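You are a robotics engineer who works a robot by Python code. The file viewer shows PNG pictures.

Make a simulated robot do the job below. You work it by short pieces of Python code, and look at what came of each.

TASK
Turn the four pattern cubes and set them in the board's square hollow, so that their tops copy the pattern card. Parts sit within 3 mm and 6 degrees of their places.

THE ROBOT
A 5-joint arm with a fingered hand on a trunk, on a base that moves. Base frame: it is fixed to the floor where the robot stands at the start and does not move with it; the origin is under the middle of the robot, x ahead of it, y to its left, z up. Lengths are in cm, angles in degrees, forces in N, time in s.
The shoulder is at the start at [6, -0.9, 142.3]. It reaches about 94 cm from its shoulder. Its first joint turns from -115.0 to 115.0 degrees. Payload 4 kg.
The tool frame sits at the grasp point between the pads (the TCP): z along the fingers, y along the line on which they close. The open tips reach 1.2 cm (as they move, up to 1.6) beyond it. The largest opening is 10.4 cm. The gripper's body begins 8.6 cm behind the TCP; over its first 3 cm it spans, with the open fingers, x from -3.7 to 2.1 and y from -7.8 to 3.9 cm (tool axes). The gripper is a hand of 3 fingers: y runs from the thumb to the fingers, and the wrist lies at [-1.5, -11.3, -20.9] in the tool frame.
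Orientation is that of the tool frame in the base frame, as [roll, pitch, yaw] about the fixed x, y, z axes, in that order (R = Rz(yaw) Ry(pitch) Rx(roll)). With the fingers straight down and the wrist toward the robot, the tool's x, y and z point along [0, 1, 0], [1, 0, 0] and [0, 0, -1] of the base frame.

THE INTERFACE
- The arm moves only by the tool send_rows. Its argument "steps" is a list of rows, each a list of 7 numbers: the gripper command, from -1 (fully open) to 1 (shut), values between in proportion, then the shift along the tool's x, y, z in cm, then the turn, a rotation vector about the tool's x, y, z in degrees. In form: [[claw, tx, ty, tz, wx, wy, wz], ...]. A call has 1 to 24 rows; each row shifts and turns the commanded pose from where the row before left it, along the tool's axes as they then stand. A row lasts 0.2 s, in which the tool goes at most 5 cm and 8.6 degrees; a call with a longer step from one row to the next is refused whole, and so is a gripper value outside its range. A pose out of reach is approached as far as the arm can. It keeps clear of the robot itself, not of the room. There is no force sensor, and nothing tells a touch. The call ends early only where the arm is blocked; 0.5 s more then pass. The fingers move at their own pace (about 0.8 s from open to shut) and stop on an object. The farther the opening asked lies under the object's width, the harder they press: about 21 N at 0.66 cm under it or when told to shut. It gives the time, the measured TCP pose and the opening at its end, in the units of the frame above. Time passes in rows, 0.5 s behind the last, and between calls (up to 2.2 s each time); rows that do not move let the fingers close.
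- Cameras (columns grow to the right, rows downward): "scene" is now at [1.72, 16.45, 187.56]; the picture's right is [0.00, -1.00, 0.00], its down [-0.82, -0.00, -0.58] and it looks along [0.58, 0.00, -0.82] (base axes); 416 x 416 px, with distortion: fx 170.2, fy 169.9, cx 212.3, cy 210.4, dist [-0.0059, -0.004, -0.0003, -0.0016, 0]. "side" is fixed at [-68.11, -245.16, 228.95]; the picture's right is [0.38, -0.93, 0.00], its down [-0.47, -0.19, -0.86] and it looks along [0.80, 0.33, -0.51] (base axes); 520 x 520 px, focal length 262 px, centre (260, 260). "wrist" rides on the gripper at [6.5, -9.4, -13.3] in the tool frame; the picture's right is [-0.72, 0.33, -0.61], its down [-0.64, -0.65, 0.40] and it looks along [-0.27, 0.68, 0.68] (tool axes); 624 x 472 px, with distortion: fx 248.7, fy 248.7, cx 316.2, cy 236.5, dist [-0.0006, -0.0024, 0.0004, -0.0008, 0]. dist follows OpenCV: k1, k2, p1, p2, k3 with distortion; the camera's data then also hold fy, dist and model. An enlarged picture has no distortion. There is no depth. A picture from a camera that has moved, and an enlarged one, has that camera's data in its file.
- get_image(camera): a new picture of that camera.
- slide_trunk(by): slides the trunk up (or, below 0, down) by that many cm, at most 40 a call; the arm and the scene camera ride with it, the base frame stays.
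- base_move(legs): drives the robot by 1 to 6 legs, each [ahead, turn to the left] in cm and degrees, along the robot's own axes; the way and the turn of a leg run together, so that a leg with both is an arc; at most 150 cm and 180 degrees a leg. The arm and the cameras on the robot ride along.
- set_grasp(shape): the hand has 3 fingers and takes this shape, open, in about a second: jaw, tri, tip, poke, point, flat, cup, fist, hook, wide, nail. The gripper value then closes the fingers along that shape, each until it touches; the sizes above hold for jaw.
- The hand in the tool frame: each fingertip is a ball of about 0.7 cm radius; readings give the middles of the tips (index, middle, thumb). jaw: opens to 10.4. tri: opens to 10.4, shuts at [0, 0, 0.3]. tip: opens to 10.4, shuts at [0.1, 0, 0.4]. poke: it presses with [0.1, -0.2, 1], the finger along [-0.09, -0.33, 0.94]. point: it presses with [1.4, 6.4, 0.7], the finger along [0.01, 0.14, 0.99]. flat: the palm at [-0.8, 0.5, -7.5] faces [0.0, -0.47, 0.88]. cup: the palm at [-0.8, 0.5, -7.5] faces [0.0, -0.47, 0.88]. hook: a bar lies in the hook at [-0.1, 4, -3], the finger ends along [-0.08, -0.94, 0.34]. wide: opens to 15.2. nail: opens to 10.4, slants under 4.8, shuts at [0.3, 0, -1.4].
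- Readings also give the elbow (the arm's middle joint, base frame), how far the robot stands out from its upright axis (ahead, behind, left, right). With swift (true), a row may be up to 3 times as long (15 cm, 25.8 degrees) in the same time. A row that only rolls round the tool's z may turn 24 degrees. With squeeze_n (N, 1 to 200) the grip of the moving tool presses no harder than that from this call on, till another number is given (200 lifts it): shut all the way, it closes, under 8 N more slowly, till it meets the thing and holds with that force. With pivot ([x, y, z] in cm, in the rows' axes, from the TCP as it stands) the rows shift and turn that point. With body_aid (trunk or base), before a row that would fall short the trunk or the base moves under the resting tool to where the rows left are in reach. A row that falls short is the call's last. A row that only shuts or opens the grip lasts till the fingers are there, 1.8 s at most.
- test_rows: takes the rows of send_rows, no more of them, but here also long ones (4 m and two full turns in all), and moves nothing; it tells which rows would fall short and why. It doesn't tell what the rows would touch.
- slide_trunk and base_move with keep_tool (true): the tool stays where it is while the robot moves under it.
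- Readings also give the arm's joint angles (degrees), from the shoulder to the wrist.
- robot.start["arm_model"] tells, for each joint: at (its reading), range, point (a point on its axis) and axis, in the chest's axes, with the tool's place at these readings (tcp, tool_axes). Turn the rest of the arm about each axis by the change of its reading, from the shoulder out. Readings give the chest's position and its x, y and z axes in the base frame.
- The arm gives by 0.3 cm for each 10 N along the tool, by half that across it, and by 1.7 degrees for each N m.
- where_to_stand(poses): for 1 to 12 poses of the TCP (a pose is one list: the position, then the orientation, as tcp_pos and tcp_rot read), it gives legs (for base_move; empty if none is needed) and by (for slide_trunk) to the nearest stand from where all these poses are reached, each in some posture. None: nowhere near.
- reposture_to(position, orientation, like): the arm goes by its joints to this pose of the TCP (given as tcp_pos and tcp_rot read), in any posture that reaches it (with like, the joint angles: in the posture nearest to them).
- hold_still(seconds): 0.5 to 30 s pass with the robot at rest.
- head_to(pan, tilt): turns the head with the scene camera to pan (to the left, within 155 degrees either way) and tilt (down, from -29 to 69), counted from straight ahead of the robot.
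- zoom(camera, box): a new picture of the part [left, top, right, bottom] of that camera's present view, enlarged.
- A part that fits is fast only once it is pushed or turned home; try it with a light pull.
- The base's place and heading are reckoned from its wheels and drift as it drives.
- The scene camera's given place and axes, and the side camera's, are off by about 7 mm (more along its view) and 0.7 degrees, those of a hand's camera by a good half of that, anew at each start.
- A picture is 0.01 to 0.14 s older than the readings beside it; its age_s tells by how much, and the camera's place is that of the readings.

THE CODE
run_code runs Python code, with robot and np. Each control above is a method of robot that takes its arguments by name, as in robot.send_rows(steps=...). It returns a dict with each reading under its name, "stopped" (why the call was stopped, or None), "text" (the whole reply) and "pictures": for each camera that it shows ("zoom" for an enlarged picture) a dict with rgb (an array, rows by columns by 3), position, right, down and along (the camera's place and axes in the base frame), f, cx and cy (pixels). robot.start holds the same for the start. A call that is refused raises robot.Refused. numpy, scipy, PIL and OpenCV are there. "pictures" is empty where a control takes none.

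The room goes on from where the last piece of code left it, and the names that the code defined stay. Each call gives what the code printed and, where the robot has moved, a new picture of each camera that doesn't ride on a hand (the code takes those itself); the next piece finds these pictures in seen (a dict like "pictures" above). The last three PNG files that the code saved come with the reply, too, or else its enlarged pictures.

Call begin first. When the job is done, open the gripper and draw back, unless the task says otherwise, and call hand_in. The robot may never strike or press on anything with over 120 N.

Request:
begin()

```text
The code runs in /workdir/runs/start0.
time: 0.0
tcp_pos: [34.93, 2.82, 75.45]
tcp_rot: [122.9, -5.3, 93.8]
gripper_width: 10.36
shape: jaw
fingertips: [[0.52, 5.8, 0.23], [-1.09, 5.87, 0.39], [0.01, -5.88, 0.15]]
joint angles: [-3.5, 148.4, 0.0, 52.6, 0.0, -115.1, 5.4]
elbow: [20.67, -0.1, 111.41]
trunk travel left (down, up): [-93.6, 5.4]
robot x, y, heading: [0.15, -0.62, -0.1]
stands out: [39.6, 28.6, 32.6, 32.6]
chest position: [-0.02, -0.84, 142.27]
chest axes: [[1.0, -0.0005, 0.0], [0.0005, 1.0, -0.0001], [0.0, 0.0001, 1.0]]
head pan, tilt: [0.1, 54.7]
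at 0 s; pictures: scene, side
```

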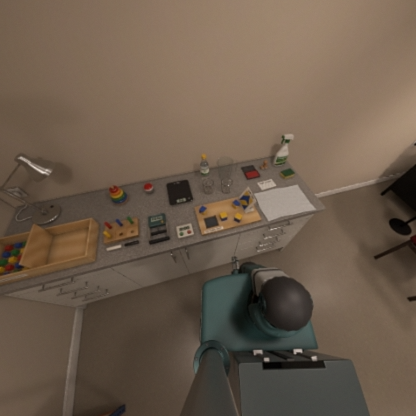

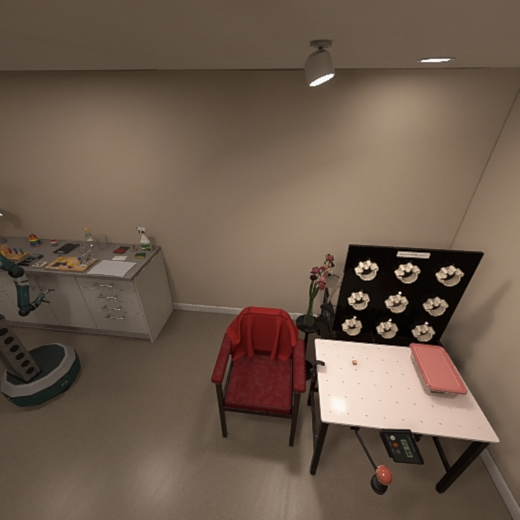

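```python
import json
print({k:(v if k!='pictures' else None) for k,v in robot.start.items()})
r=robot.zoom(camera="scene", box=[170,175,270,250])
z=r['pictures']['zoom']
print({k:v for k,v in z.items() if k!='rgb'}, z['rgb'].shape)
r=robot.zoom(camera="side", box=[10,215,150,310])
r=robot.get_image(camera="wrist")
from PIL import Image
Image.fromarray(z['rgb']).save('z1.png')
Image.fromarray(r['pictures']['wrist']['rgb']).save('w.png')
```

```text
{'stopped': None, 'text': 'time: 0.0\ntcp_pos: [34.93, 2.82, 75.45]\ntcp_rot: [122.9, -5.3, 93.8]\ngripper_width: 10.36\nshape: jaw\nfingertips: [[0.52, 5.8, 0.23], [-1.09, 5.87, 0.39], [0.01, -5.88, 0.15]]\njoint angles: [-3.5, 148.4, 0.0, 52.6, 0.0, -115.1, 5.4]\nelbow: [20.67, -0.1, 111.41]\ntrunk travel left (down, up): [-93.6, 5.4]\nrobot x, y, heading: [0.15, -0.62, -0.1]\nstands out: [39.6, 28.6, 32.6, 32.6]\nchest position: [-0.02, -0.84, 142.27]\nchest axes: [[1.0, -0.0005, 0.0], [0.0005, 1.0, -0.0001], [0.0, 0.0001, 1.0]]\nhead pan, tilt: [0.1, 54.7]', 'time': 0.0, 'tcp_pos': [34.93, 2.82, 75.45], 'tcp_rot': [122.9, -5.3, 93.8], 'gripper_width': 10.36, 'shape': 'jaw', 'fingertips': [[0.52, 5.8, 0.23], [-1.09, 5.87, 0.39], [0.01, -5.88, 0.15]], 'joint angles': [-3.5, 148.4, 0.0, 52.6, 0.0, -115.1, 5.4], 'elbow': [20.67, -0.1, 111.41], 'trunk travel left (down, up)': [-93.6, 5.4], 'robot x, y, heading': [0.15, -0.62, -0.1], 'stands out': [39.6, 28.6, 32.6, 32.6], 'chest position': [-0.02, -0.84, 142.27], 'chest axes': [[1.0, -0.0005, 0.0], [0.0005, 1.0, -0.0001], [0.0, 0.0001, 1.0]], 'head pan, tilt': [0.1, 54.7], 'pictures': None, 'arm_model': {'at': [-3.48, 148.39, 0.0, 52.57, 0.0, -115.09, 5.37], 'range': [[-112.0, 112.0], [-18.0, 155.0], [0.0, 0.0], [2.0, 147.0], [0.0, 0.0], [-115.0, 115.0], [-172.0, 172.0]], 'point':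 [[6.0, -0.01, -9.99], [6.0, -0.01, 0.01], [11.33, 0.31, -8.66], [20.58, 0.88, -30.85], [20.01, 0.84, -42.79], [11.39, 0.32, -65.31], [18.36, 0.74, -64.8]], 'axis': [[0.0, 0.0001, -1.0], [-0.0607, 0.9982, 0.0001], [0.0, 0.0, 0.0], [-0.0607, 0.9982, 0.0001], [0.0, 0.0, 0.0], [-0.0607, 0.9982, 0.0001], [0.9956, 0.0605, 0.0719]], 'slides': [False, False, False, False, False, False, False], 'tcp': [34.96, 3.59, -66.98], 'tool_axes': [[-0.0671, 0.9934, 0.0934], [0.5466, -0.0417, 0.8363], [0.8347, 0.1072, -0.5402]]}}
{'position': array([  1.72,  16.45, 187.56]), 'right': array([ 1.2e-03, -1.0e+00,  1.0e-04]), 'down': array([-0.8164, -0.001 , -0.5775]), 'along': array([ 5.775e-01,  6.000e-04, -8.164e-01]), 'f': 707.3, 'cx': 175.5, 'cy': 198.9, 'age_s': 0.041} (416, 416, 3)
at 0 s; pictures: z1.png, w.png
```

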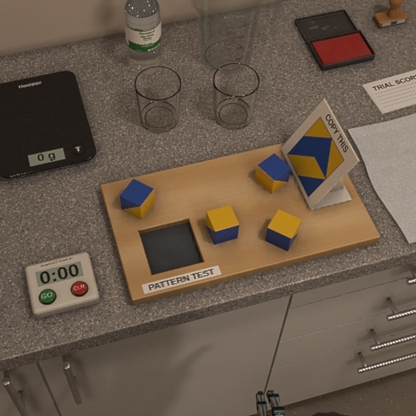

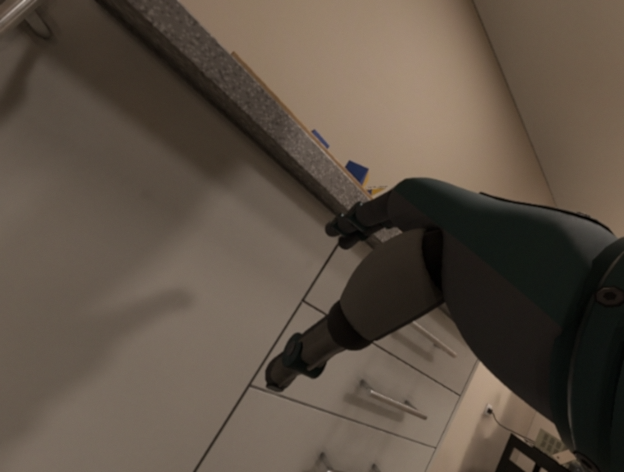

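```python
import cv2
def save(p,name,scale=1):
    a=p['rgb'] if isinstance(p,dict) else p
    im=Image.fromarray(np.asarray(a))
    if scale!=1: im=im.resize((int(im.width*scale),int(im.height*scale)),Image.LANCZOS)
    im.save(name)
Z={}
Z['card']=robot.zoom(camera="scene", box=[225,182,265,222])['pictures']['zoom']
Z['board']=robot.zoom(camera="scene", box=[192,182,262,242])['pictures']['zoom']
Z['side']=robot.zoom(camera="side", box=[35,235,115,285])['pictures']['zoom']
for k in Z: save(Z[k],k+'.png',2); print({a:b for a,b in Z[k].items() if a!='rgb'})
```

```text
{'position': array([  1.72,  16.45, 187.56]), 'right': array([ 1.2e-03, -1.0e+00,  1.0e-04]), 'down': array([-0.8164, -0.001 , -0.5775]), 'along': array([ 5.775e-01,  6.000e-04, -8.164e-01]), 'f': 1763.6, 'cx': -131.8, 'cy': 295.1, 'age_s': 0.041}
{'position': array([  1.72,  16.45, 187.56]), 'right': array([ 1.2e-03, -1.0e+00,  1.0e-04]), 'down': array([-0.8164, -0.001 , -0.5775]), 'along': array([ 5.775e-01,  6.000e-04, -8.164e-01]), 'f': 1009.7, 'cx': 120.5, 'cy': 198.3, 'age_s': 0.041}
{'position': array([ -68.11, -245.16,  228.95]), 'right': array([ 0.3787, -0.9255,  0.    ]), 'down': array([-0.4709, -0.1927, -0.8609]), 'along': array([ 0.7967,  0.326 , -0.5088]), 'f': 1701.3, 'cx': 1462.5, 'cy': 260.0, 'age_s': 0.094}
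at 0 s; pictures: card.png, board.png, side.png
```

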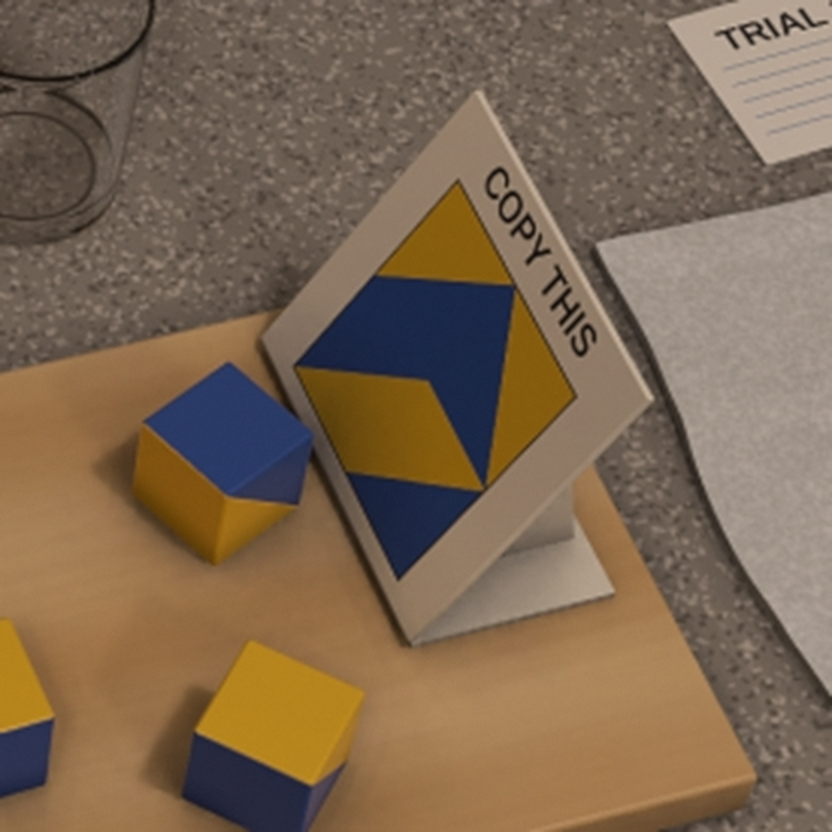

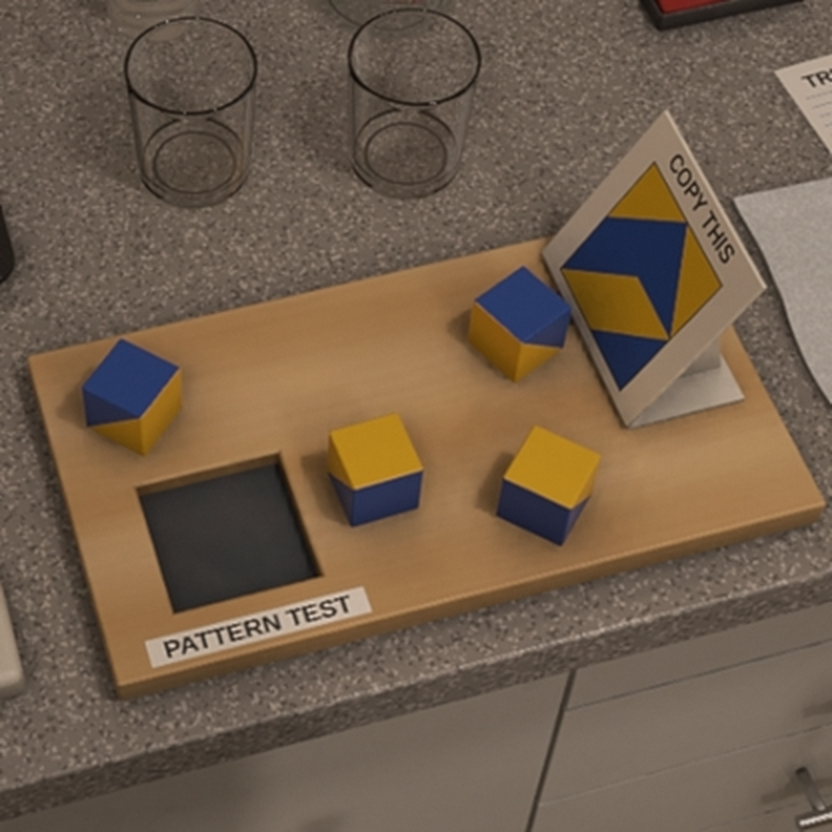

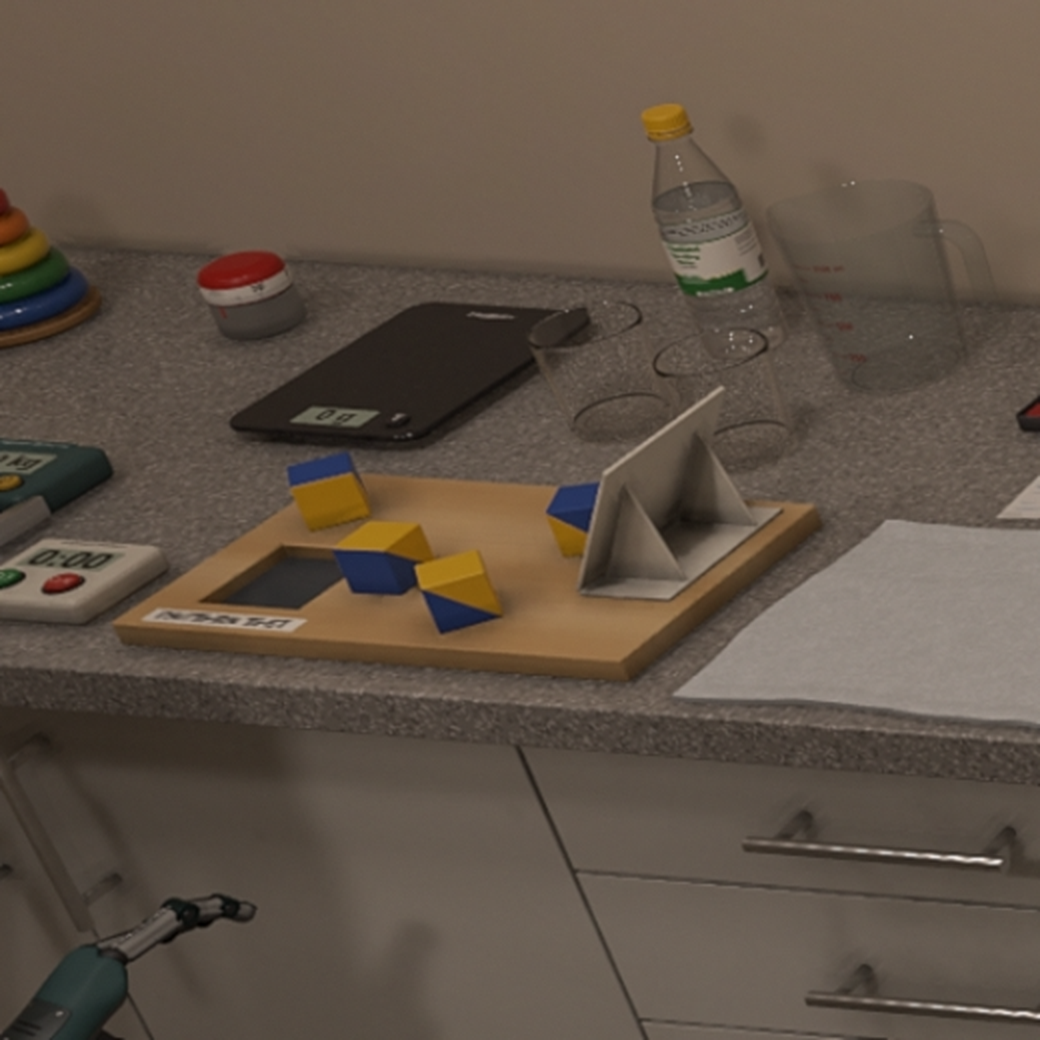

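```python
import time
from scipy.spatial.transform import Rotation as Rot
np.set_printoptions(precision=2,suppress=True,linewidth=160)
def ray(p,u,v,s=1):
    u=(u+0.5)/s-0.5 if False else u/s; v=v/s
    d=np.array(p['along'])+np.array(p['right'])*(u-p['cx'])/p['f']+np.array(p['down'])*(v-p['cy'])/p['f']
    return np.array(p['position'],float),d/np.linalg.norm(d)
def tri(rs):
    A=np.zeros((3,3));b=np.zeros(3)
    for o,d in rs:
        M=np.eye(3)-np.outer(d,d);A+=M;b+=M@o
    x=np.linalg.solve(A,b)
    return x,[np.linalg.norm(np.cross(x-o,d)) for o,d in rs]
def onz(p,u,v,z,s=1):
    o,d=ray(p,u,v,s);return o+d*(z-o[2])/d[2]
for n,a,b in [('boardFL',(118,686),(115,626)),('boardFR',(824,505),(626,661)),('holFL',(174,612),(199,602)),('holBL',(136,489),(283,545)),('cardtop far',(667,111),(722,388)),('cardtop near',(766,286),(604,474))]:
    print(n,tri([ray(Z['board'],*a,2),ray(Z['side'],*b,2)]))
```

```text
boardFL (array([48.01, 22.68, 96.72]), [np.float64(0.20695379829887503), np.float64(0.2069537982988801)])
boardFR (array([ 59.34, -14.67,  95.96]), [np.float64(0.08880591890109796), np.float64(0.08880591890111786)])
holFL (array([52.22, 19.94, 96.91]), [np.float64(0.11787296393859054), np.float64(0.11787296393859546)])
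holBL (array([59.77, 22.1 , 96.98]), [np.float64(0.006198181100338641), np.float64(0.006198181100299983)])
cardtop far (array([ 77.59,  -6.55, 107.27]), [np.float64(0.0857789098703762), np.float64(0.08577890987038887)])
cardtop near (array([ 65.36, -10.07, 107.23]), [np.float64(0.06784769970078336), np.float64(0.06784769970077859)])
at 0 s; pictures: none, as the robot has not moved
```

```python
B=Z['board']
zt=96.7
for n,pts in dict(hollow=[(136,489),(281,453),(324,575),(174,612)],board=[(29,357),(118,686),(824,505)]).items():
    P=np.array([onz(B,*q,zt,2) for q in pts]);print(n,P,np.linalg.norm(np.diff(P,axis=0),axis=1))
cubes=dict(A=[(121,340),(181,368),(141,416),(83,390)],B=[(329,431),(398,414),(423,469),(352,488)],C=[(538,427),(600,455),(570,507),(502,481)],D=[(524,267),(571,310),(524,343),(474,302)])
for n,pts in cubes.items():
    P=np.array([onz(B,*q,zt+3.5,2) for q in pts]);print(n,P.mean(0),np.linalg.norm(P-np.roll(P,1,0),axis=1),np.degrees(np.arctan2(*(P-np.roll(P,1,0))[:,1::-1].T)))
print('glass',onz(B,195,160,95.5,2),onz(B,407,153,95.5,2))
print('glass rim',tri([ray(B,191,65,2),ray(Z['side'],585,325,2)]),tri([ray(B,414,55,2),ray(Z['side'],711,352,2)]))
print('counter edge',onz(B,0,790,95,2),onz(B,832,570,95,2))
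print('card base',onz(B,543,258,zt,2),onz(B,626,426,zt,2),onz(B,744,399,zt,2))
print(robot.start['arm_model'])
```

```text
hollow [[59.94 22.12 96.7 ]
 [62.26 14.35 96.7 ]
 [54.66 12.2  96.7 ]
 [52.47 19.93 96.7 ]] [8.1  7.9  8.04]
board [[ 68.69  28.37  96.7 ]
 [ 48.25  22.65  96.7 ]
 [ 58.98 -14.45  96.7 ]] [21.23 38.62]
A [ 64.71  22.35 100.2 ] [3.83 3.77 3.74 3.55] [ -29.78 -119.69  146.79   61.83]
B [ 60.11   9.51 100.2 ] [3.71 3.82 3.64 3.89] [  17.2   -73.44 -161.75  107.53]
C [ 59.06   0.4  100.2 ] [3.99 3.54 3.69 3.7 ] [ -32.35 -119.79  149.81   64.86]
D [ 69.66   1.07 100.2 ] [3.83 3.81 3.55 3.77] [ -49.99 -142.3   129.37   41.93]
glass [84.48 19.34 95.5 ] [85.07  6.4  95.5 ]
glass rim (array([ 84.7 ,  19.39, 103.87]), [np.float64(0.3297515232192865), np.float64(0.3297515232193221)]) (array([ 85.63,   6.5 , 103.65]), [np.float64(0.24468093318129966), np.float64(0.24468093318129358)])
counter edge [43.4  28.38 95.  ] [ 55.99 -14.78  95.  ]
card base [75.85 -0.97 96.7 ] [64.05 -4.49 96.7 ] [ 65.87 -11.18  96.7 ]
{'at': [-3.48, 148.39, 0.0, 52.57, 0.0, -115.09, 5.37], 'range': [[-112.0, 112.0], [-18.0, 155.0], [0.0, 0.0], [2.0, 147.0], [0.0, 0.0], [-115.0, 115.0], [-172.0, 172.0]], 'point': [[6.0, -0.01, -9.99], [6.0, -0.01, 0.01], [11.33, 0.31, -8.66], [20.58, 0.88, -30.85], [20.01, 0.84, -42.79], [11.39, 0.32, -65.31], [18.36, 0.74, -64.8]], 'axis': [[0.0, 0.0001, -1.0], [-0.0607, 0.9982, 0.0001], [0.0, 0.0, 0.0], [-0.0607, 0.9982, 0.0001], [0.0, 0.0, 0.0], [-0.0607, 0.9982, 0.0001], [0.9956, 0.0605, 0.0719]], 'slides': [False, False, False, False, False, False, False], 'tcp': [34.96, 3.59, -66.98], 'tool_axes': [[-0.0671, 0.9934, 0.0934], [0.5466, -0.0417, 0.8363], [0.8347, 0.1072, -0.5402]]}
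at 0 s; pictures: none, as the robot has not moved
```

```python
from scipy.optimize import least_squares
AM=robot.start['arm_model']
JI=[0,1,3,5,6]
Q0=np.array(AM['at'])[JI]; PT=np.array(AM['point'])[JI]; AX=np.array(AM['axis'])[JI]; AX=AX/np.linalg.norm(AX,axis=1)[:,None]
RNG=np.array(AM['range'])[JI]
def orth(M):
    U,_,V=np.linalg.svd(M);return U@V
def mkT(R,p):
    T=np.eye(4);T[:3,:3]=R;T[:3,3]=p;return T
TOOL0=mkT(orth(np.array(AM['tool_axes']).T),AM['tcp'])
def rv(v): return Rot.from_rotvec(np.radians(v)).as_matrix()
def fk_chest(q,full=False):
    T=np.eye(4);pts=[]
    for i in range(5):
        R=rv(AX[i]*(q[i]-Q0[i]));T=T@mkT(R,PT[i]-R@PT[i]);pts.append(T[:3,:3]@PT[i]+T[:3,3])
    return (T@TOOL0,np.array(pts)) if full else T@TOOL0
def chestT(r): return mkT(orth(np.array(r['chest axes']).T),r['chest position'])
def toolT(r): return mkT(Rot.from_euler('xyz',r['tcp_rot'],degrees=True).as_matrix(),r['tcp_pos'])
def jq(r): return np.array(r['joint angles'])[JI]
def dT(A,B):
    D=np.linalg.inv(A)@B
    return np.r_[D[:3,3],np.degrees(Rot.from_matrix(D[:3,:3]).as_rotvec())]
S=robot.start
print(dT(toolT(S),chestT(S)@fk_chest(jq(S))))
C=chestT(S)
def show(q,C):
    T,p=fk_chest(q,True);T=C@T;p=p@C[:3,:3].T+C[:3,3]
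    print(np.array(q),'tcp',T[:3,3],'z',T[:3,2],'y',T[:3,1],'elbow',p[2],'wrist',p[3])
for q in [Q0,[0,120,100,-110,0],[0,100,125,-110,0],[0,80,140,-100,0],[0,60,140,-80,0],[0,50,130,-50,0],[0,50,110,-20,0]]: show(q,C)
r=robot.test_rows(steps=[[-1,0,0,-2,0,0,0]]);print(r['text'])
```

```text
[-0.1  -0.15  0.07 -0.01  0.09  0.04]
[  -3.48  148.39   52.57 -115.09    5.37] tcp [34.94  2.73 75.29] z [ 0.83  0.11 -0.54] y [ 0.55 -0.04  0.84] elbow [ 20.56   0.03 111.42] wrist [11.37 -0.53 76.96]
[   0  120  100 -110    0] tcp [34.47  0.64 81.13] z [ 0.54 -0.   -0.84] y [ 0.84 -0.    0.54] elbow [ 33.5   -0.87 122.08] wrist [13.56 -0.86 92.51]
[   0  100  125 -110    0] tcp [36.15  0.64 91.84] z [ 0.47 -0.   -0.88] y [ 0.88 -0.    0.47] elbow [ 38.75  -0.87 132.71] wrist [ 16.31  -0.86 104.99]
[   0   80  140 -100    0] tcp [ 38.73   0.64 100.09] z [ 0.39 -0.   -0.92] y [ 0.92 -0.    0.39] elbow [ 40.05  -0.87 144.49] wrist [ 20.11  -0.86 114.92]
[  0  60 140 -80   0] tcp [ 47.23   0.63 106.57] z [ 0.39 -0.   -0.92] y [ 0.92 -0.    0.39] elbow [ 37.24  -0.87 156.01] wrist [ 28.61  -0.87 121.4 ]
[  0  50 130 -50   0] tcp [ 53.87   0.63 107.92] z [ 0.22 -0.   -0.97] y [ 0.97 -0.    0.22] elbow [ 34.38  -0.87 161.23] wrist [ 38.11  -0.87 125.76]
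[  0  50 110 -20   0] tcp [ 62.44   0.62 108.87] z [ 0.05 -0.   -1.  ] y [ 1.   -0.    0.05] elbow [ 34.38  -0.87 161.23] wrist [ 50.02  -0.88 129.17]
would fall short: row 1 (row 1: joint 4 at its end (1 is at the shoulder); short by 1.9 cm and 0.0 degrees; no clear posture reaches the last pose from here; with body_aid the robot looks for a place from which the rows are in reach)
fingertips at the last pose, as now bent (base frame): [[36.7, 2.9, 81.1], [36.9, 1.2, 81.0], [30.2, 2.8, 71.3]]
at 0 s; pictures: scene, side
```

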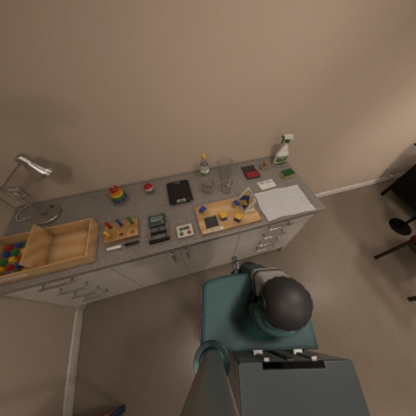

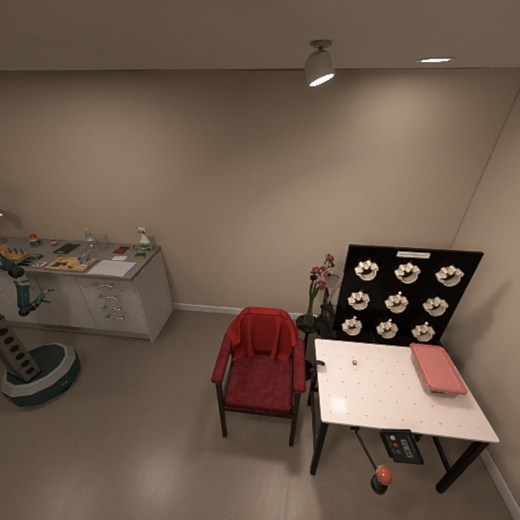

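```python
ST={'r':robot.start,'g':-1.0}
def upd(r):
    if 'tcp_pos' in r: ST['r']=r
    if r.get('stopped'): print('STOPPED:',r['stopped'])
    return r
def cur(): return toolT(ST['r'])
def curC(): return chestT(ST['r'])
def curq(): return jq(ST['r'])
def rows_from(Ts,T0,g):
    rows=[];P=T0
    for T in Ts:
        rows.append([g]+[float(x) for x in dT(P,T)]);P=T
    return rows
def jpath(qs,C,q0,dl=3.5,da=7):
    out=[];qa=np.array(q0,float)
    for qb in qs:
        qb=np.array(qb,float);n=1
        while True:
            Ts=[C@fk_chest(qa+(qb-qa)*k/n) for k in range(n+1)]
            D=np.array([dT(Ts[k],Ts[k+1]) for k in range(n)])
            if np.linalg.norm(D[:,:3],axis=1).max()<=dl and np.linalg.norm(D[:,3:],axis=1).max()<=da: break
            n+=1
        out+=Ts[1:];qa=qb
    return out
def brief():
    r=ST['r'];print('t',r['time'],'tcp',r['tcp_pos'],r['tcp_rot'],'w',r['gripper_width'],'q',curq(),'base',r['robot x, y, heading'],'chest',r['chest position'])
Ts=jpath([[0,120,100,-110,0],[0,100,125,-110,0],[0,80,136,-98,0],[0,50,134,-66,0],[0,42,130,-40,0]],curC(),curq())
rows=rows_from(Ts,cur(),-1)
print(len(rows));print(np.array([T[:3,3] for T in Ts]))
print(robot.test_rows(steps=rows[:24])['text'])
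```

```text
19
[[ 35.54   2.24  75.68]
 [ 35.69   1.71  76.81]
 [ 35.34   1.17  78.63]
 [ 34.47   0.64  81.13]
 [ 35.24   0.64  83.6 ]
 [ 35.78   0.64  86.22]
 [ 36.09   0.64  88.97]
 [ 36.15   0.64  91.84]
 [ 38.29   0.64  94.23]
 [ 40.03   0.63  96.77]
 [ 41.35   0.63  99.43]
 [ 43.97   0.63 100.87]
 [ 46.47   0.63 102.55]
 [ 48.82   0.63 104.46]
 [ 50.99   0.63 106.58]
 [ 52.98   0.63 108.91]
 [ 54.75   0.63 111.42]
 [ 55.21   0.63 111.45]
 [ 55.23   0.63 112.01]]
every row is in reach
fingertips at the last pose, as now bent (base frame): [[61.0, 1.1, 112.7], [61.1, -0.6, 112.6], [49.5, 0.5, 110.6]]
at 0 s; pictures: scene, side
```

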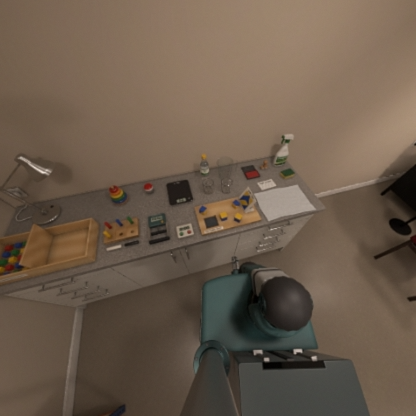

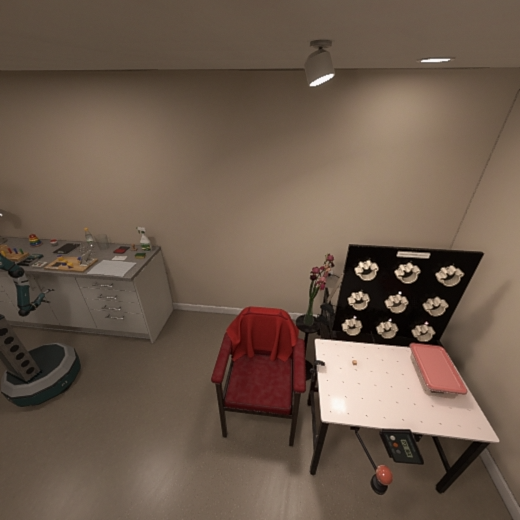

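```python
def send(rows,**kw):
    r=None
    for i in range(0,len(rows),24):
        r=upd(robot.send_rows(steps=rows[i:i+24],**kw))
        if r.get('stopped'): break
    return r
Ts=jpath([[0,120,100,-110,0],[0,100,125,-110,0],[0,80,138,-98,0],[-5,50,138,-72,0],[-15,34,136,-42,0]],curC(),curq())
print(np.array([T[:3,3] for T in Ts]))
r=send(rows_from(Ts,cur(),-1));print(r['text'])
print(dT(Ts[-1],cur()), dT(cur(),curC()@fk_chest(curq())))
print(r['pictures'].keys())
w=robot.get_image(camera='wrist')['pictures']['wrist'];save(w,'w.png',1.5);print({k:v for k,v in w.items() if k!='rgb'})
```

```text
[[ 35.54   2.24  75.68]
 [ 35.69   1.71  76.81]
 [ 35.34   1.17  78.63]
 [ 34.47   0.64  81.13]
 [ 35.24   0.64  83.6 ]
 [ 35.78   0.64  86.22]
 [ 36.09   0.64  88.97]
 [ 36.15   0.64  91.84]
 [ 37.8    0.64  94.24]
 [ 39.01   0.64  96.79]
 [ 39.77   0.63  99.42]
 [ 42.3    1.16 101.06]
 [ 44.69   1.76 102.91]
 [ 46.91   2.42 104.96]
 [ 48.96   3.14 107.18]
 [ 50.8    3.9  109.56]
 [ 52.44   4.7  112.09]
 [ 52.89   7.51 113.38]
 [ 52.82  10.33 114.94]
 [ 52.24  13.07 116.76]]
time: 4.5
tcp_pos: [52.31, 12.78, 116.66]
tcp_rot: [164.9, 0.2, 104.9]
gripper_width: 10.38
shape: jaw
fingertips: [[0.52, 5.8, 0.23], [-1.09, 5.87, 0.39], [0.01, -5.88, 0.15]]
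joint angles: [-14.8, 34.3, 0.0, 135.9, 0.0, -42.3, -0.2]
elbow: [27.34, 4.75, 168.14]
joints allow a turn about the tool's z of: [0.0, 0.0]
trunk travel left (down, up): [-93.6, 5.4]
robot x, y, heading: [0.15, -0.62, -0.1]
stands out: [59.6, 28.6, 32.6, 32.6]
chest position: [-0.03, -0.83, 142.27]
chest axes: [[1.0, -0.0005, 0.0001], [0.0005, 1.0, -0.0002], [-0.0001, 0.0002, 1.0]]
head pan, tilt: [0.1, 54.7]
[-0.3  -0.03  0.1  -0.11 -0.21  0.02] [0.13 0.04 0.03 0.   0.03 0.01]
dict_keys([])
{'position': array([ 38.56,  16.  , 126.96]), 'right': array([ 0.34, -0.65,  0.68]), 'down': array([-0.34, -0.76, -0.56]), 'along': array([ 0.88, -0.04, -0.48]), 'f': 248.7, 'cx': 316.2, 'cy': 236.5, 'fy': 248.7, 'dist': array([-0., -0.,  0., -0.,  0.]), 'model': 'radial', 'age_s': 0.047}
at 4 s; pictures: scene, side, w.png
```

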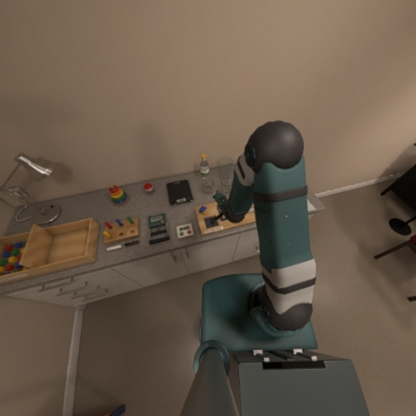

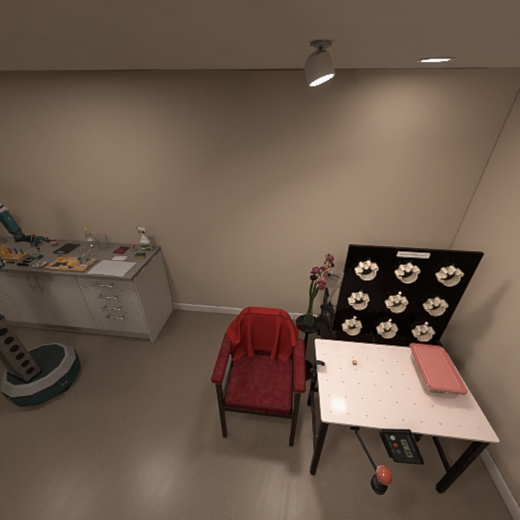

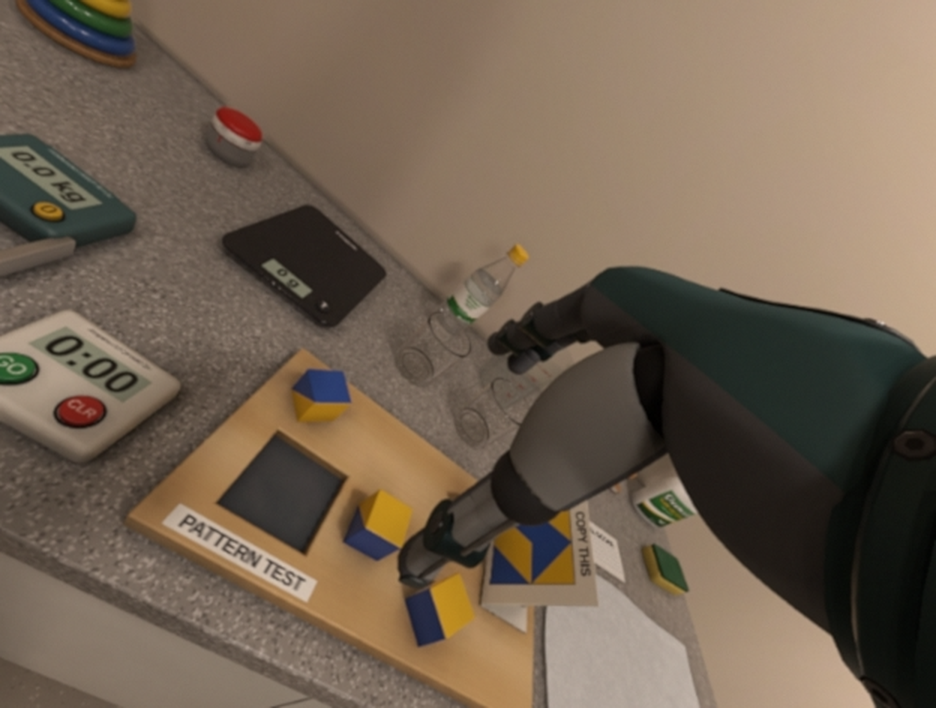

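```python
r=upd(robot.hold_still(seconds=1));brief();print(dT(Ts[-1],cur()))
def campose(p):
    return mkT(orth(np.array([p['right'],p['down'],p['along']]).T),p['position'])
def zoom(cam,box):
    p=robot.zoom(camera=cam,box=[int(b) for b in box])['pictures']['zoom'];p=dict(p);p['cam']=cam;p['tool']=cur();p['C']=curC();p['q']=curq();return p
p=zoom('wrist',[80,220,380,447]);save(p,'a.png',2);print({k:v for k,v in p.items() if k!='rgb'},p['rgb'].shape)
HE0=np.linalg.inv(cur())@campose(p);print(np.round(HE0,4).tolist())
p2=zoom('wrist',[135,275,245,380]);save(p2,'b.png',2);print(p2['rgb'].shape,p2['f'],p2['cx'],p2['cy'])
```

```text
t 5.5 tcp [52.26, 12.9, 116.64] [164.9, 0.1, 105.0] w 10.38 q [-14.8  34.3 135.9 -42.3  -0.2] base [0.15, -0.62, -0.1] chest [-0.01, -0.84, 142.27]
[-0.17 -0.05  0.11 -0.11 -0.09 -0.05]
{'position': array([ 38.57,  16.03, 126.95]), 'right': array([ 0.34, -0.65,  0.68]), 'down': array([-0.34, -0.76, -0.56]), 'along': array([ 0.88, -0.04, -0.48]), 'f': 513.9, 'cx': 490.7, 'cy': 34.2, 'age_s': 0.051, 'cam': 'wrist', 'tool': array([[ -0.26,   0.93,   0.25,  52.26],
       [  0.97,   0.25,   0.07,  12.9 ],
       [ -0.  ,   0.26,  -0.97, 116.64],
       [  0.  ,   0.  ,   0.  ,   1.  ]]), 'C': array([[  1.  ,   0.  ,   0.  ,  -0.01],
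       [ -0.  ,   1.  ,   0.  ,  -0.84],
       [ -0.  ,  -0.  ,   1.  , 142.27],
       [  0.  ,   0.  ,   0.  ,   1.  ]]), 'q': array([-14.8,  34.3, 135.9, -42.3,  -0.2])} (471, 624, 3)
[[-0.7188, -0.6411, -0.2688, 6.5486], [0.3264, -0.6526, 0.6838, -9.296], [-0.6138, 0.4038, 0.6784, -13.1988], [0.0, 0.0, 0.0, 1.0]]
(471, 624, 3) 1115.4 877.8 -172.5
at 6 s; pictures: scene, side, a.png, b.png
```

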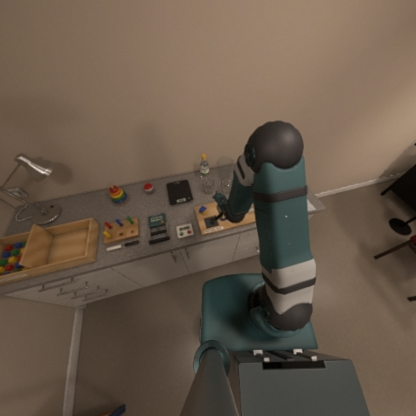

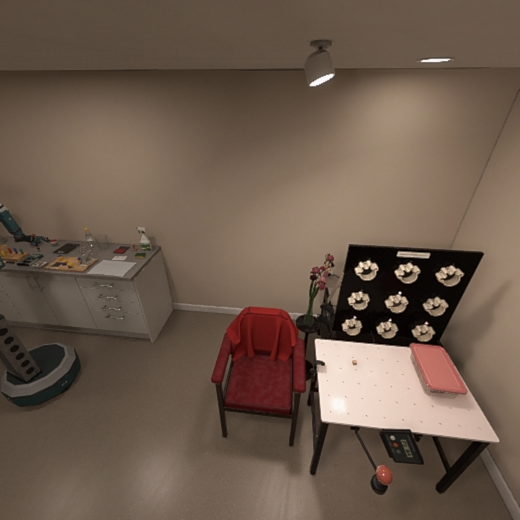

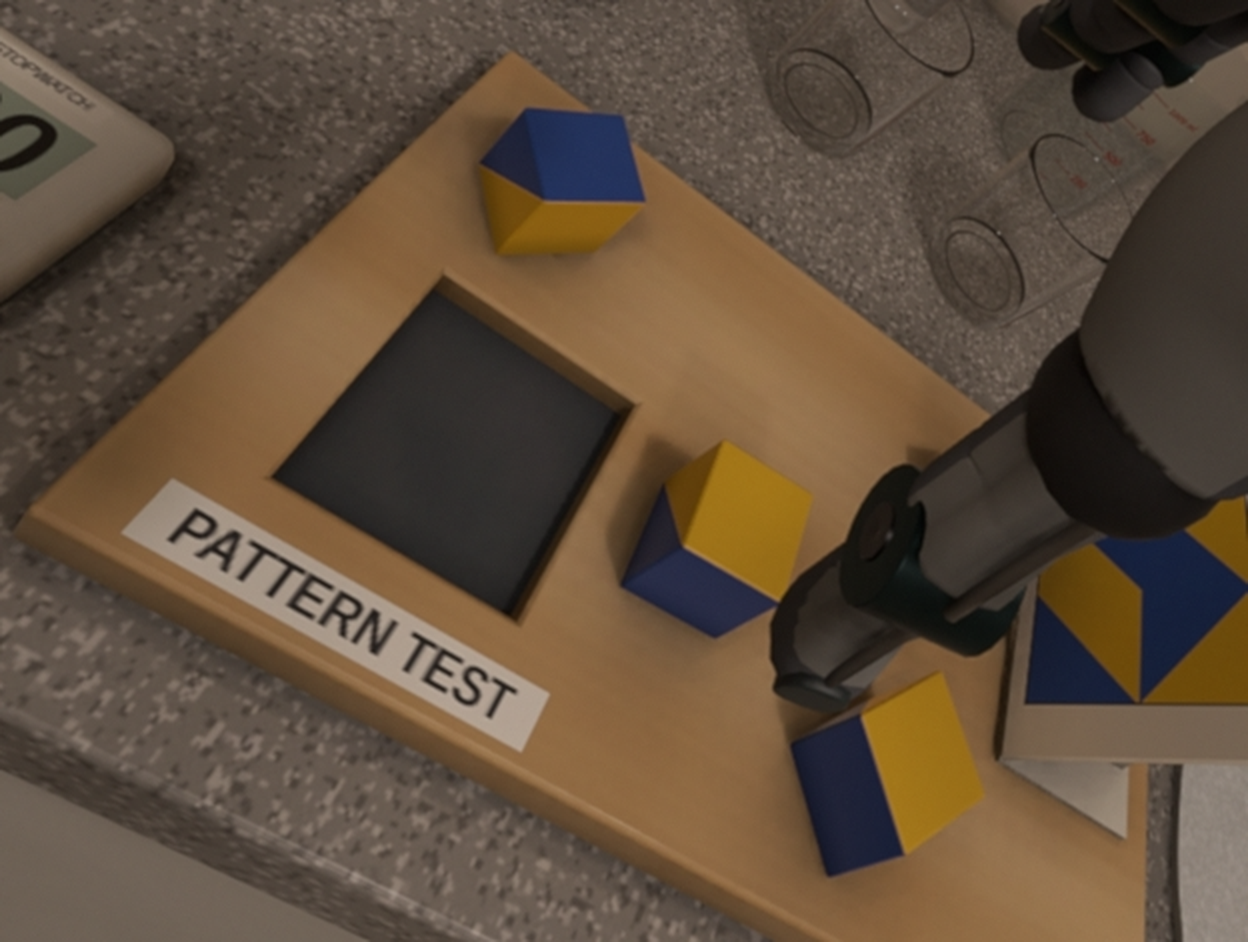

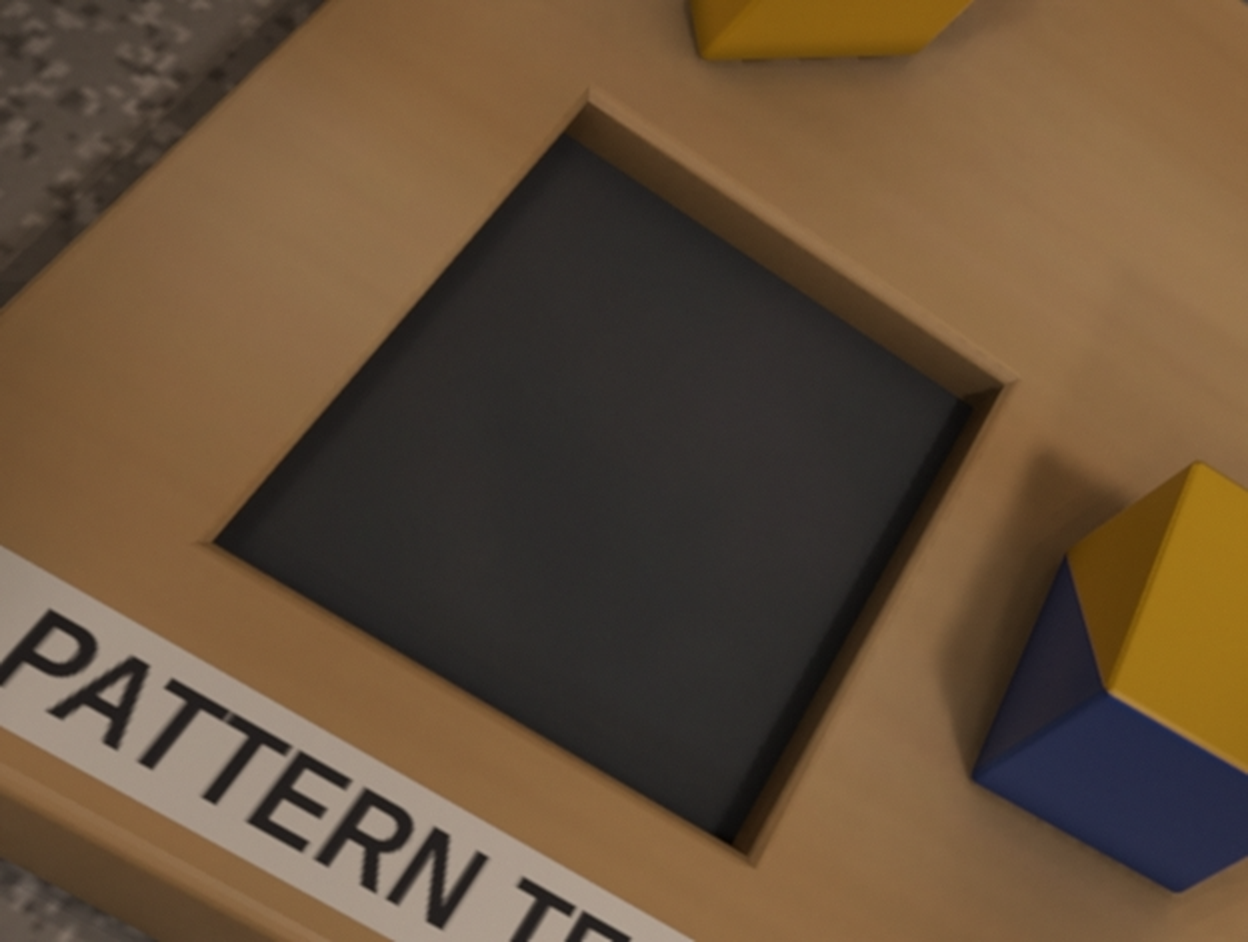

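```python
RAX=TOOL0[:3,:3].T@AX[4]
print('roll axis in tool',RAX)
def pitch_of(q): # elevation (down positive) of roll axis in arm plane
    return q[1]+q[2]+q[3]-(Q0[1]+Q0[2]+Q0[3])-np.degrees(np.arcsin(AX[4][2]))
def ik_pr(pos,pitch,roll,C,q0=None,pt=np.zeros(3)):
    """tool point pt at pos, roll axis pitched 'pitch' deg below horizontal, joint roll"""
    k=pitch_of([0,0,0,0,0])
    loc=np.linalg.inv(C)@np.r_[pos,1]
    x0=[-np.degrees(np.arctan2(loc[1],loc[0]-6)),60,100] if q0 is None else list(q0[:3])
    def mk(x): return np.array([x[0],x[1],x[2],pitch-k-x[1]-x[2],roll])
    def f(x):
        T=C@fk_chest(mk(x));return T[:3,:3]@pt+T[:3,3]-pos
    s=least_squares(f,x0,bounds=([-112,-18,2],[112,155,147]))
    q=mk(s.x);ok=np.linalg.norm(s.fun)<0.02 and abs(q[3])<114 and abs(q[4])<171.9
    return q,ok
print(pitch_of(curq()),np.degrees(np.arcsin(-(cur()[:3,:3]@RAX)[2])))
HANDPTS=np.array([[0.6,5.9,0.3,1.0],[-1.1,5.9,0.4,1.0],[0,-6,0.2,1.0],[0,6.4,-3,1.6],[-1.1,6.4,-3,1.6],[0,-5.6,-3,1.4],[0,-4.5,-7,2.2],[0,4,-7,2.8],[-0.8,1,-10,3.2],[-0.8,-5,-10,3.2],[-0.8,-4,-14,4],[-1.5,-8,-17,4.2],[-1.5,-11.3,-20.9,5],[6.5,-9.4,-13.3,2.8]])
def handw(T): return HANDPTS[:,:3]@T[:3,:3].T+T[:3,3]
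def minz(T): return (handw(T)[:,2]-HANDPTS[:,3]).min()
def proj(Tc,f,cx,cy,P):
    X=(np.atleast_2d(P)-Tc[:3,3])@Tc[:3,:3]
    return np.c_[f*X[:,0]/X[:,2]+cx,f*X[:,1]/X[:,2]+cy],X[:,2]
def wproj(T,P): return proj(T@HE0,248.7,316.2,236.5,P)
key=np.array([[57.3,17.1,96.7],[64.7,22.3,98.5],[60.1,9.5,98.5],[59,0.4,98.5],[69.7,1.1,98.5]])
cands=[((52,9,110),53,0),((58,8,112),75,0),((56,6,112),75,-50),((56,4,112),65,45),((58,8,113),85,-100),((57,10,113),85,90),((52,18,111),60,-40),((60,-2,116),75,20),((50,12,112),100,0)]
VQ=[]
for pos,pi,ro in cands:
    q,ok=ik_pr(np.array(pos,float),pi,ro,curC());T=curC()@fk_chest(q)
    print(pos,pi,ro,q,ok,'minz %.1f'%minz(T),'cam',(T@HE0)[:3,3],wproj(T,key)[0].round().astype(int).tolist());VQ.append(q)
```

```text
roll axis in tool [-0.   0.6  0.8]
37.906977386841824 37.90015508722328
(52, 9, 110) 53 0 [-10.28  41.8  127.45 -26.26   0.  ] True minz 108.6 cam [ 41.69  13.79 123.2 ] [[218, 236], [236, 170], [283, 265], [327, 323], [353, 266]]
(58, 8, 112) 75 0 [-8.05 46.37 99.66 18.97  0.  ] True minz 108.4 cam [ 53.45  13.97 127.72] [[198, 229], [218, 152], [265, 259], [309, 318], [354, 255]]
(56, 6, 112) 75 -50 [ -9.8   43.91 105.15  15.94 -50.  ] True minz 108.0 cam [ 46.65   9.06 126.37] [[271, 170], [334, 146], [288, 234], [267, 307], [337, 302]]
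(56, 4, 112) 65 45 [ -1.5   40.71 117.75  -3.46  45.  ] True minz 108.5 cam [ 53.6    8.2  128.74] [[165, 313], [109, 249], [235, 278], [311, 278], [295, 203]]
(58, 8, 113) 85 -100 [ -13.76   46.8    96.6    31.6  -100.  ] True minz 108.1 cam [ 50.46   5.51 128.51] [[328, 212], [382, 244], [290, 258], [217, 286], [263, 353]]
(57, 10, 113) 85 90 [ -8.16  43.81 103.53  27.64  90.  ] True minz 108.0 cam [ 62.14  10.21 129.64] [[242, 297], [159, 287], [273, 241], [332, 201], [272, 138]]
(52, 18, 111) 60 -40 [-23.6   41.55 118.12  -9.68 -40.  ] True minz 108.3 cam [ 39.44  18.36 123.07] [[257, 285], [314, 254], [273, 352], [252, 440], [318, 408]]
(60, -2, 116) 75 20 [ 3.98 42.21 99.29 23.5  20.  ] True minz 112.3 cam [ 58.88   4.07 132.29] [[89, 273], [53, 193], [170, 264], [244, 289], [260, 211]]
(50, 12, 112) 100 0 [-14.42  51.48  91.11  47.4    0.  ] True minz 106.4 cam [ 51.58  19.17 127.8 ] [[318, 173], [351, 96], [371, 213], [396, 274], [459, 226]]
at 6 s; pictures: none, as the robot has not moved
```

```python
def goq(qs,g=None,zmin=None,dl=3.5,da=7,settle=2,**kw):
    if g is None: g=ST['g']
    if np.ndim(qs)==1: qs=[qs]
    Ts=jpath(qs,curC(),curq(),dl,da)
    if zmin is not None:
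        m=min(minz(T) for T in Ts)
        assert m>=zmin,('too low',m)
    rows=rows_from(Ts,cur(),g)+[[g,0,0,0,0,0,0]]*settle
    ST['g']=g
    r=send(rows,**kw)
    e=dT(Ts[-1],cur())
    if np.linalg.norm(e[:3])>0.4 or np.linalg.norm(e[3:])>1: print('pose err',e, r['text'][:300])
    return e
def wzoom(P,margin=25,minw=104):
    uv,_=wproj(cur(),P);lo=uv.min(0)-margin;hi=uv.max(0)+margin
    c=(lo+hi)/2;w=max(hi[0]-lo[0],(hi[1]-lo[1])*624/472,minw);w=min(w,624);h=w*472/624
    l=np.clip(c[0]-w/2,0,624-w);t=np.clip(c[1]-h/2,0,472-h)
    return zoom('wrist',[l,t,l+w,t+h])
def sheet(ps,name,cols=3,scale=1):
    ims=[cv2.resize(np.asarray(p['rgb'] if isinstance(p,dict) else p),(int(624*scale),int(472*scale))) for p in ps]
    while len(ims)%cols: ims.append(np.zeros_like(ims[0]))
    Image.fromarray(np.vstack([np.hstack(ims[i:i+cols]) for i in range(0,len(ims),cols)])).save(name)
V=[p]
keyb=np.vstack([key,[[52,20,96.7],[48.2,22.6,96.7],[51,11,96.7]]])
for i in [0,6,2,4,8,1,3,5,7]:
    e=goq(VQ[i],zmin=105.5);print(i,e,dT(cur(),curC()@fk_chest(curq())))
    if ST['r'].get('stopped'):break
    V.append(wzoom(keyb))
sheet(V[1:],'a.png')
```

```text
0 [ 0.08  0.   -0.12 -0.11  0.1   0.15] [-0.05 -0.04  0.11  0.1   0.02 -0.01]
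6 [ 0.28 -0.02  0.15  0.16  0.08 -0.34] [-0.03 -0.04  0.05  0.05 -0.    0.03]
2 [-0.15 -0.06 -0.17  0.01  0.04  0.21] [ 0.03  0.03  0.15  0.01  0.08 -0.04]
4 [ 0.07 -0.06  0.15  0.21 -0.18 -0.27] [ 0.04  0.12  0.02 -0.2  -0.01 -0.01]
8 [ 0.12  0.08 -0.09  0.29  0.    0.14] [-0.03 -0.01  0.15 -0.08  0.06 -0.03]
1 [-0.07 -0.02  0.05 -0.21  0.01  0.02] [0.02 0.01 0.07 0.01 0.07 0.1 ]
3 [ 0.07 -0.04  0.01  0.03  0.32  0.28] [-0.05 -0.07  0.06 -0.   -0.05  0.03]
5 [-0.19  0.04 -0.09  0.02 -0.11 -0.13] [ 0.02 -0.04  0.13 -0.    0.01  0.02]
7 [ 0.21  0.15 -0.1  -0.26 -0.05 -0.16] [-0.08 -0.04  0.11  0.17 -0.03 -0.  ]
at 25 s; pictures: scene, side, a.png
```

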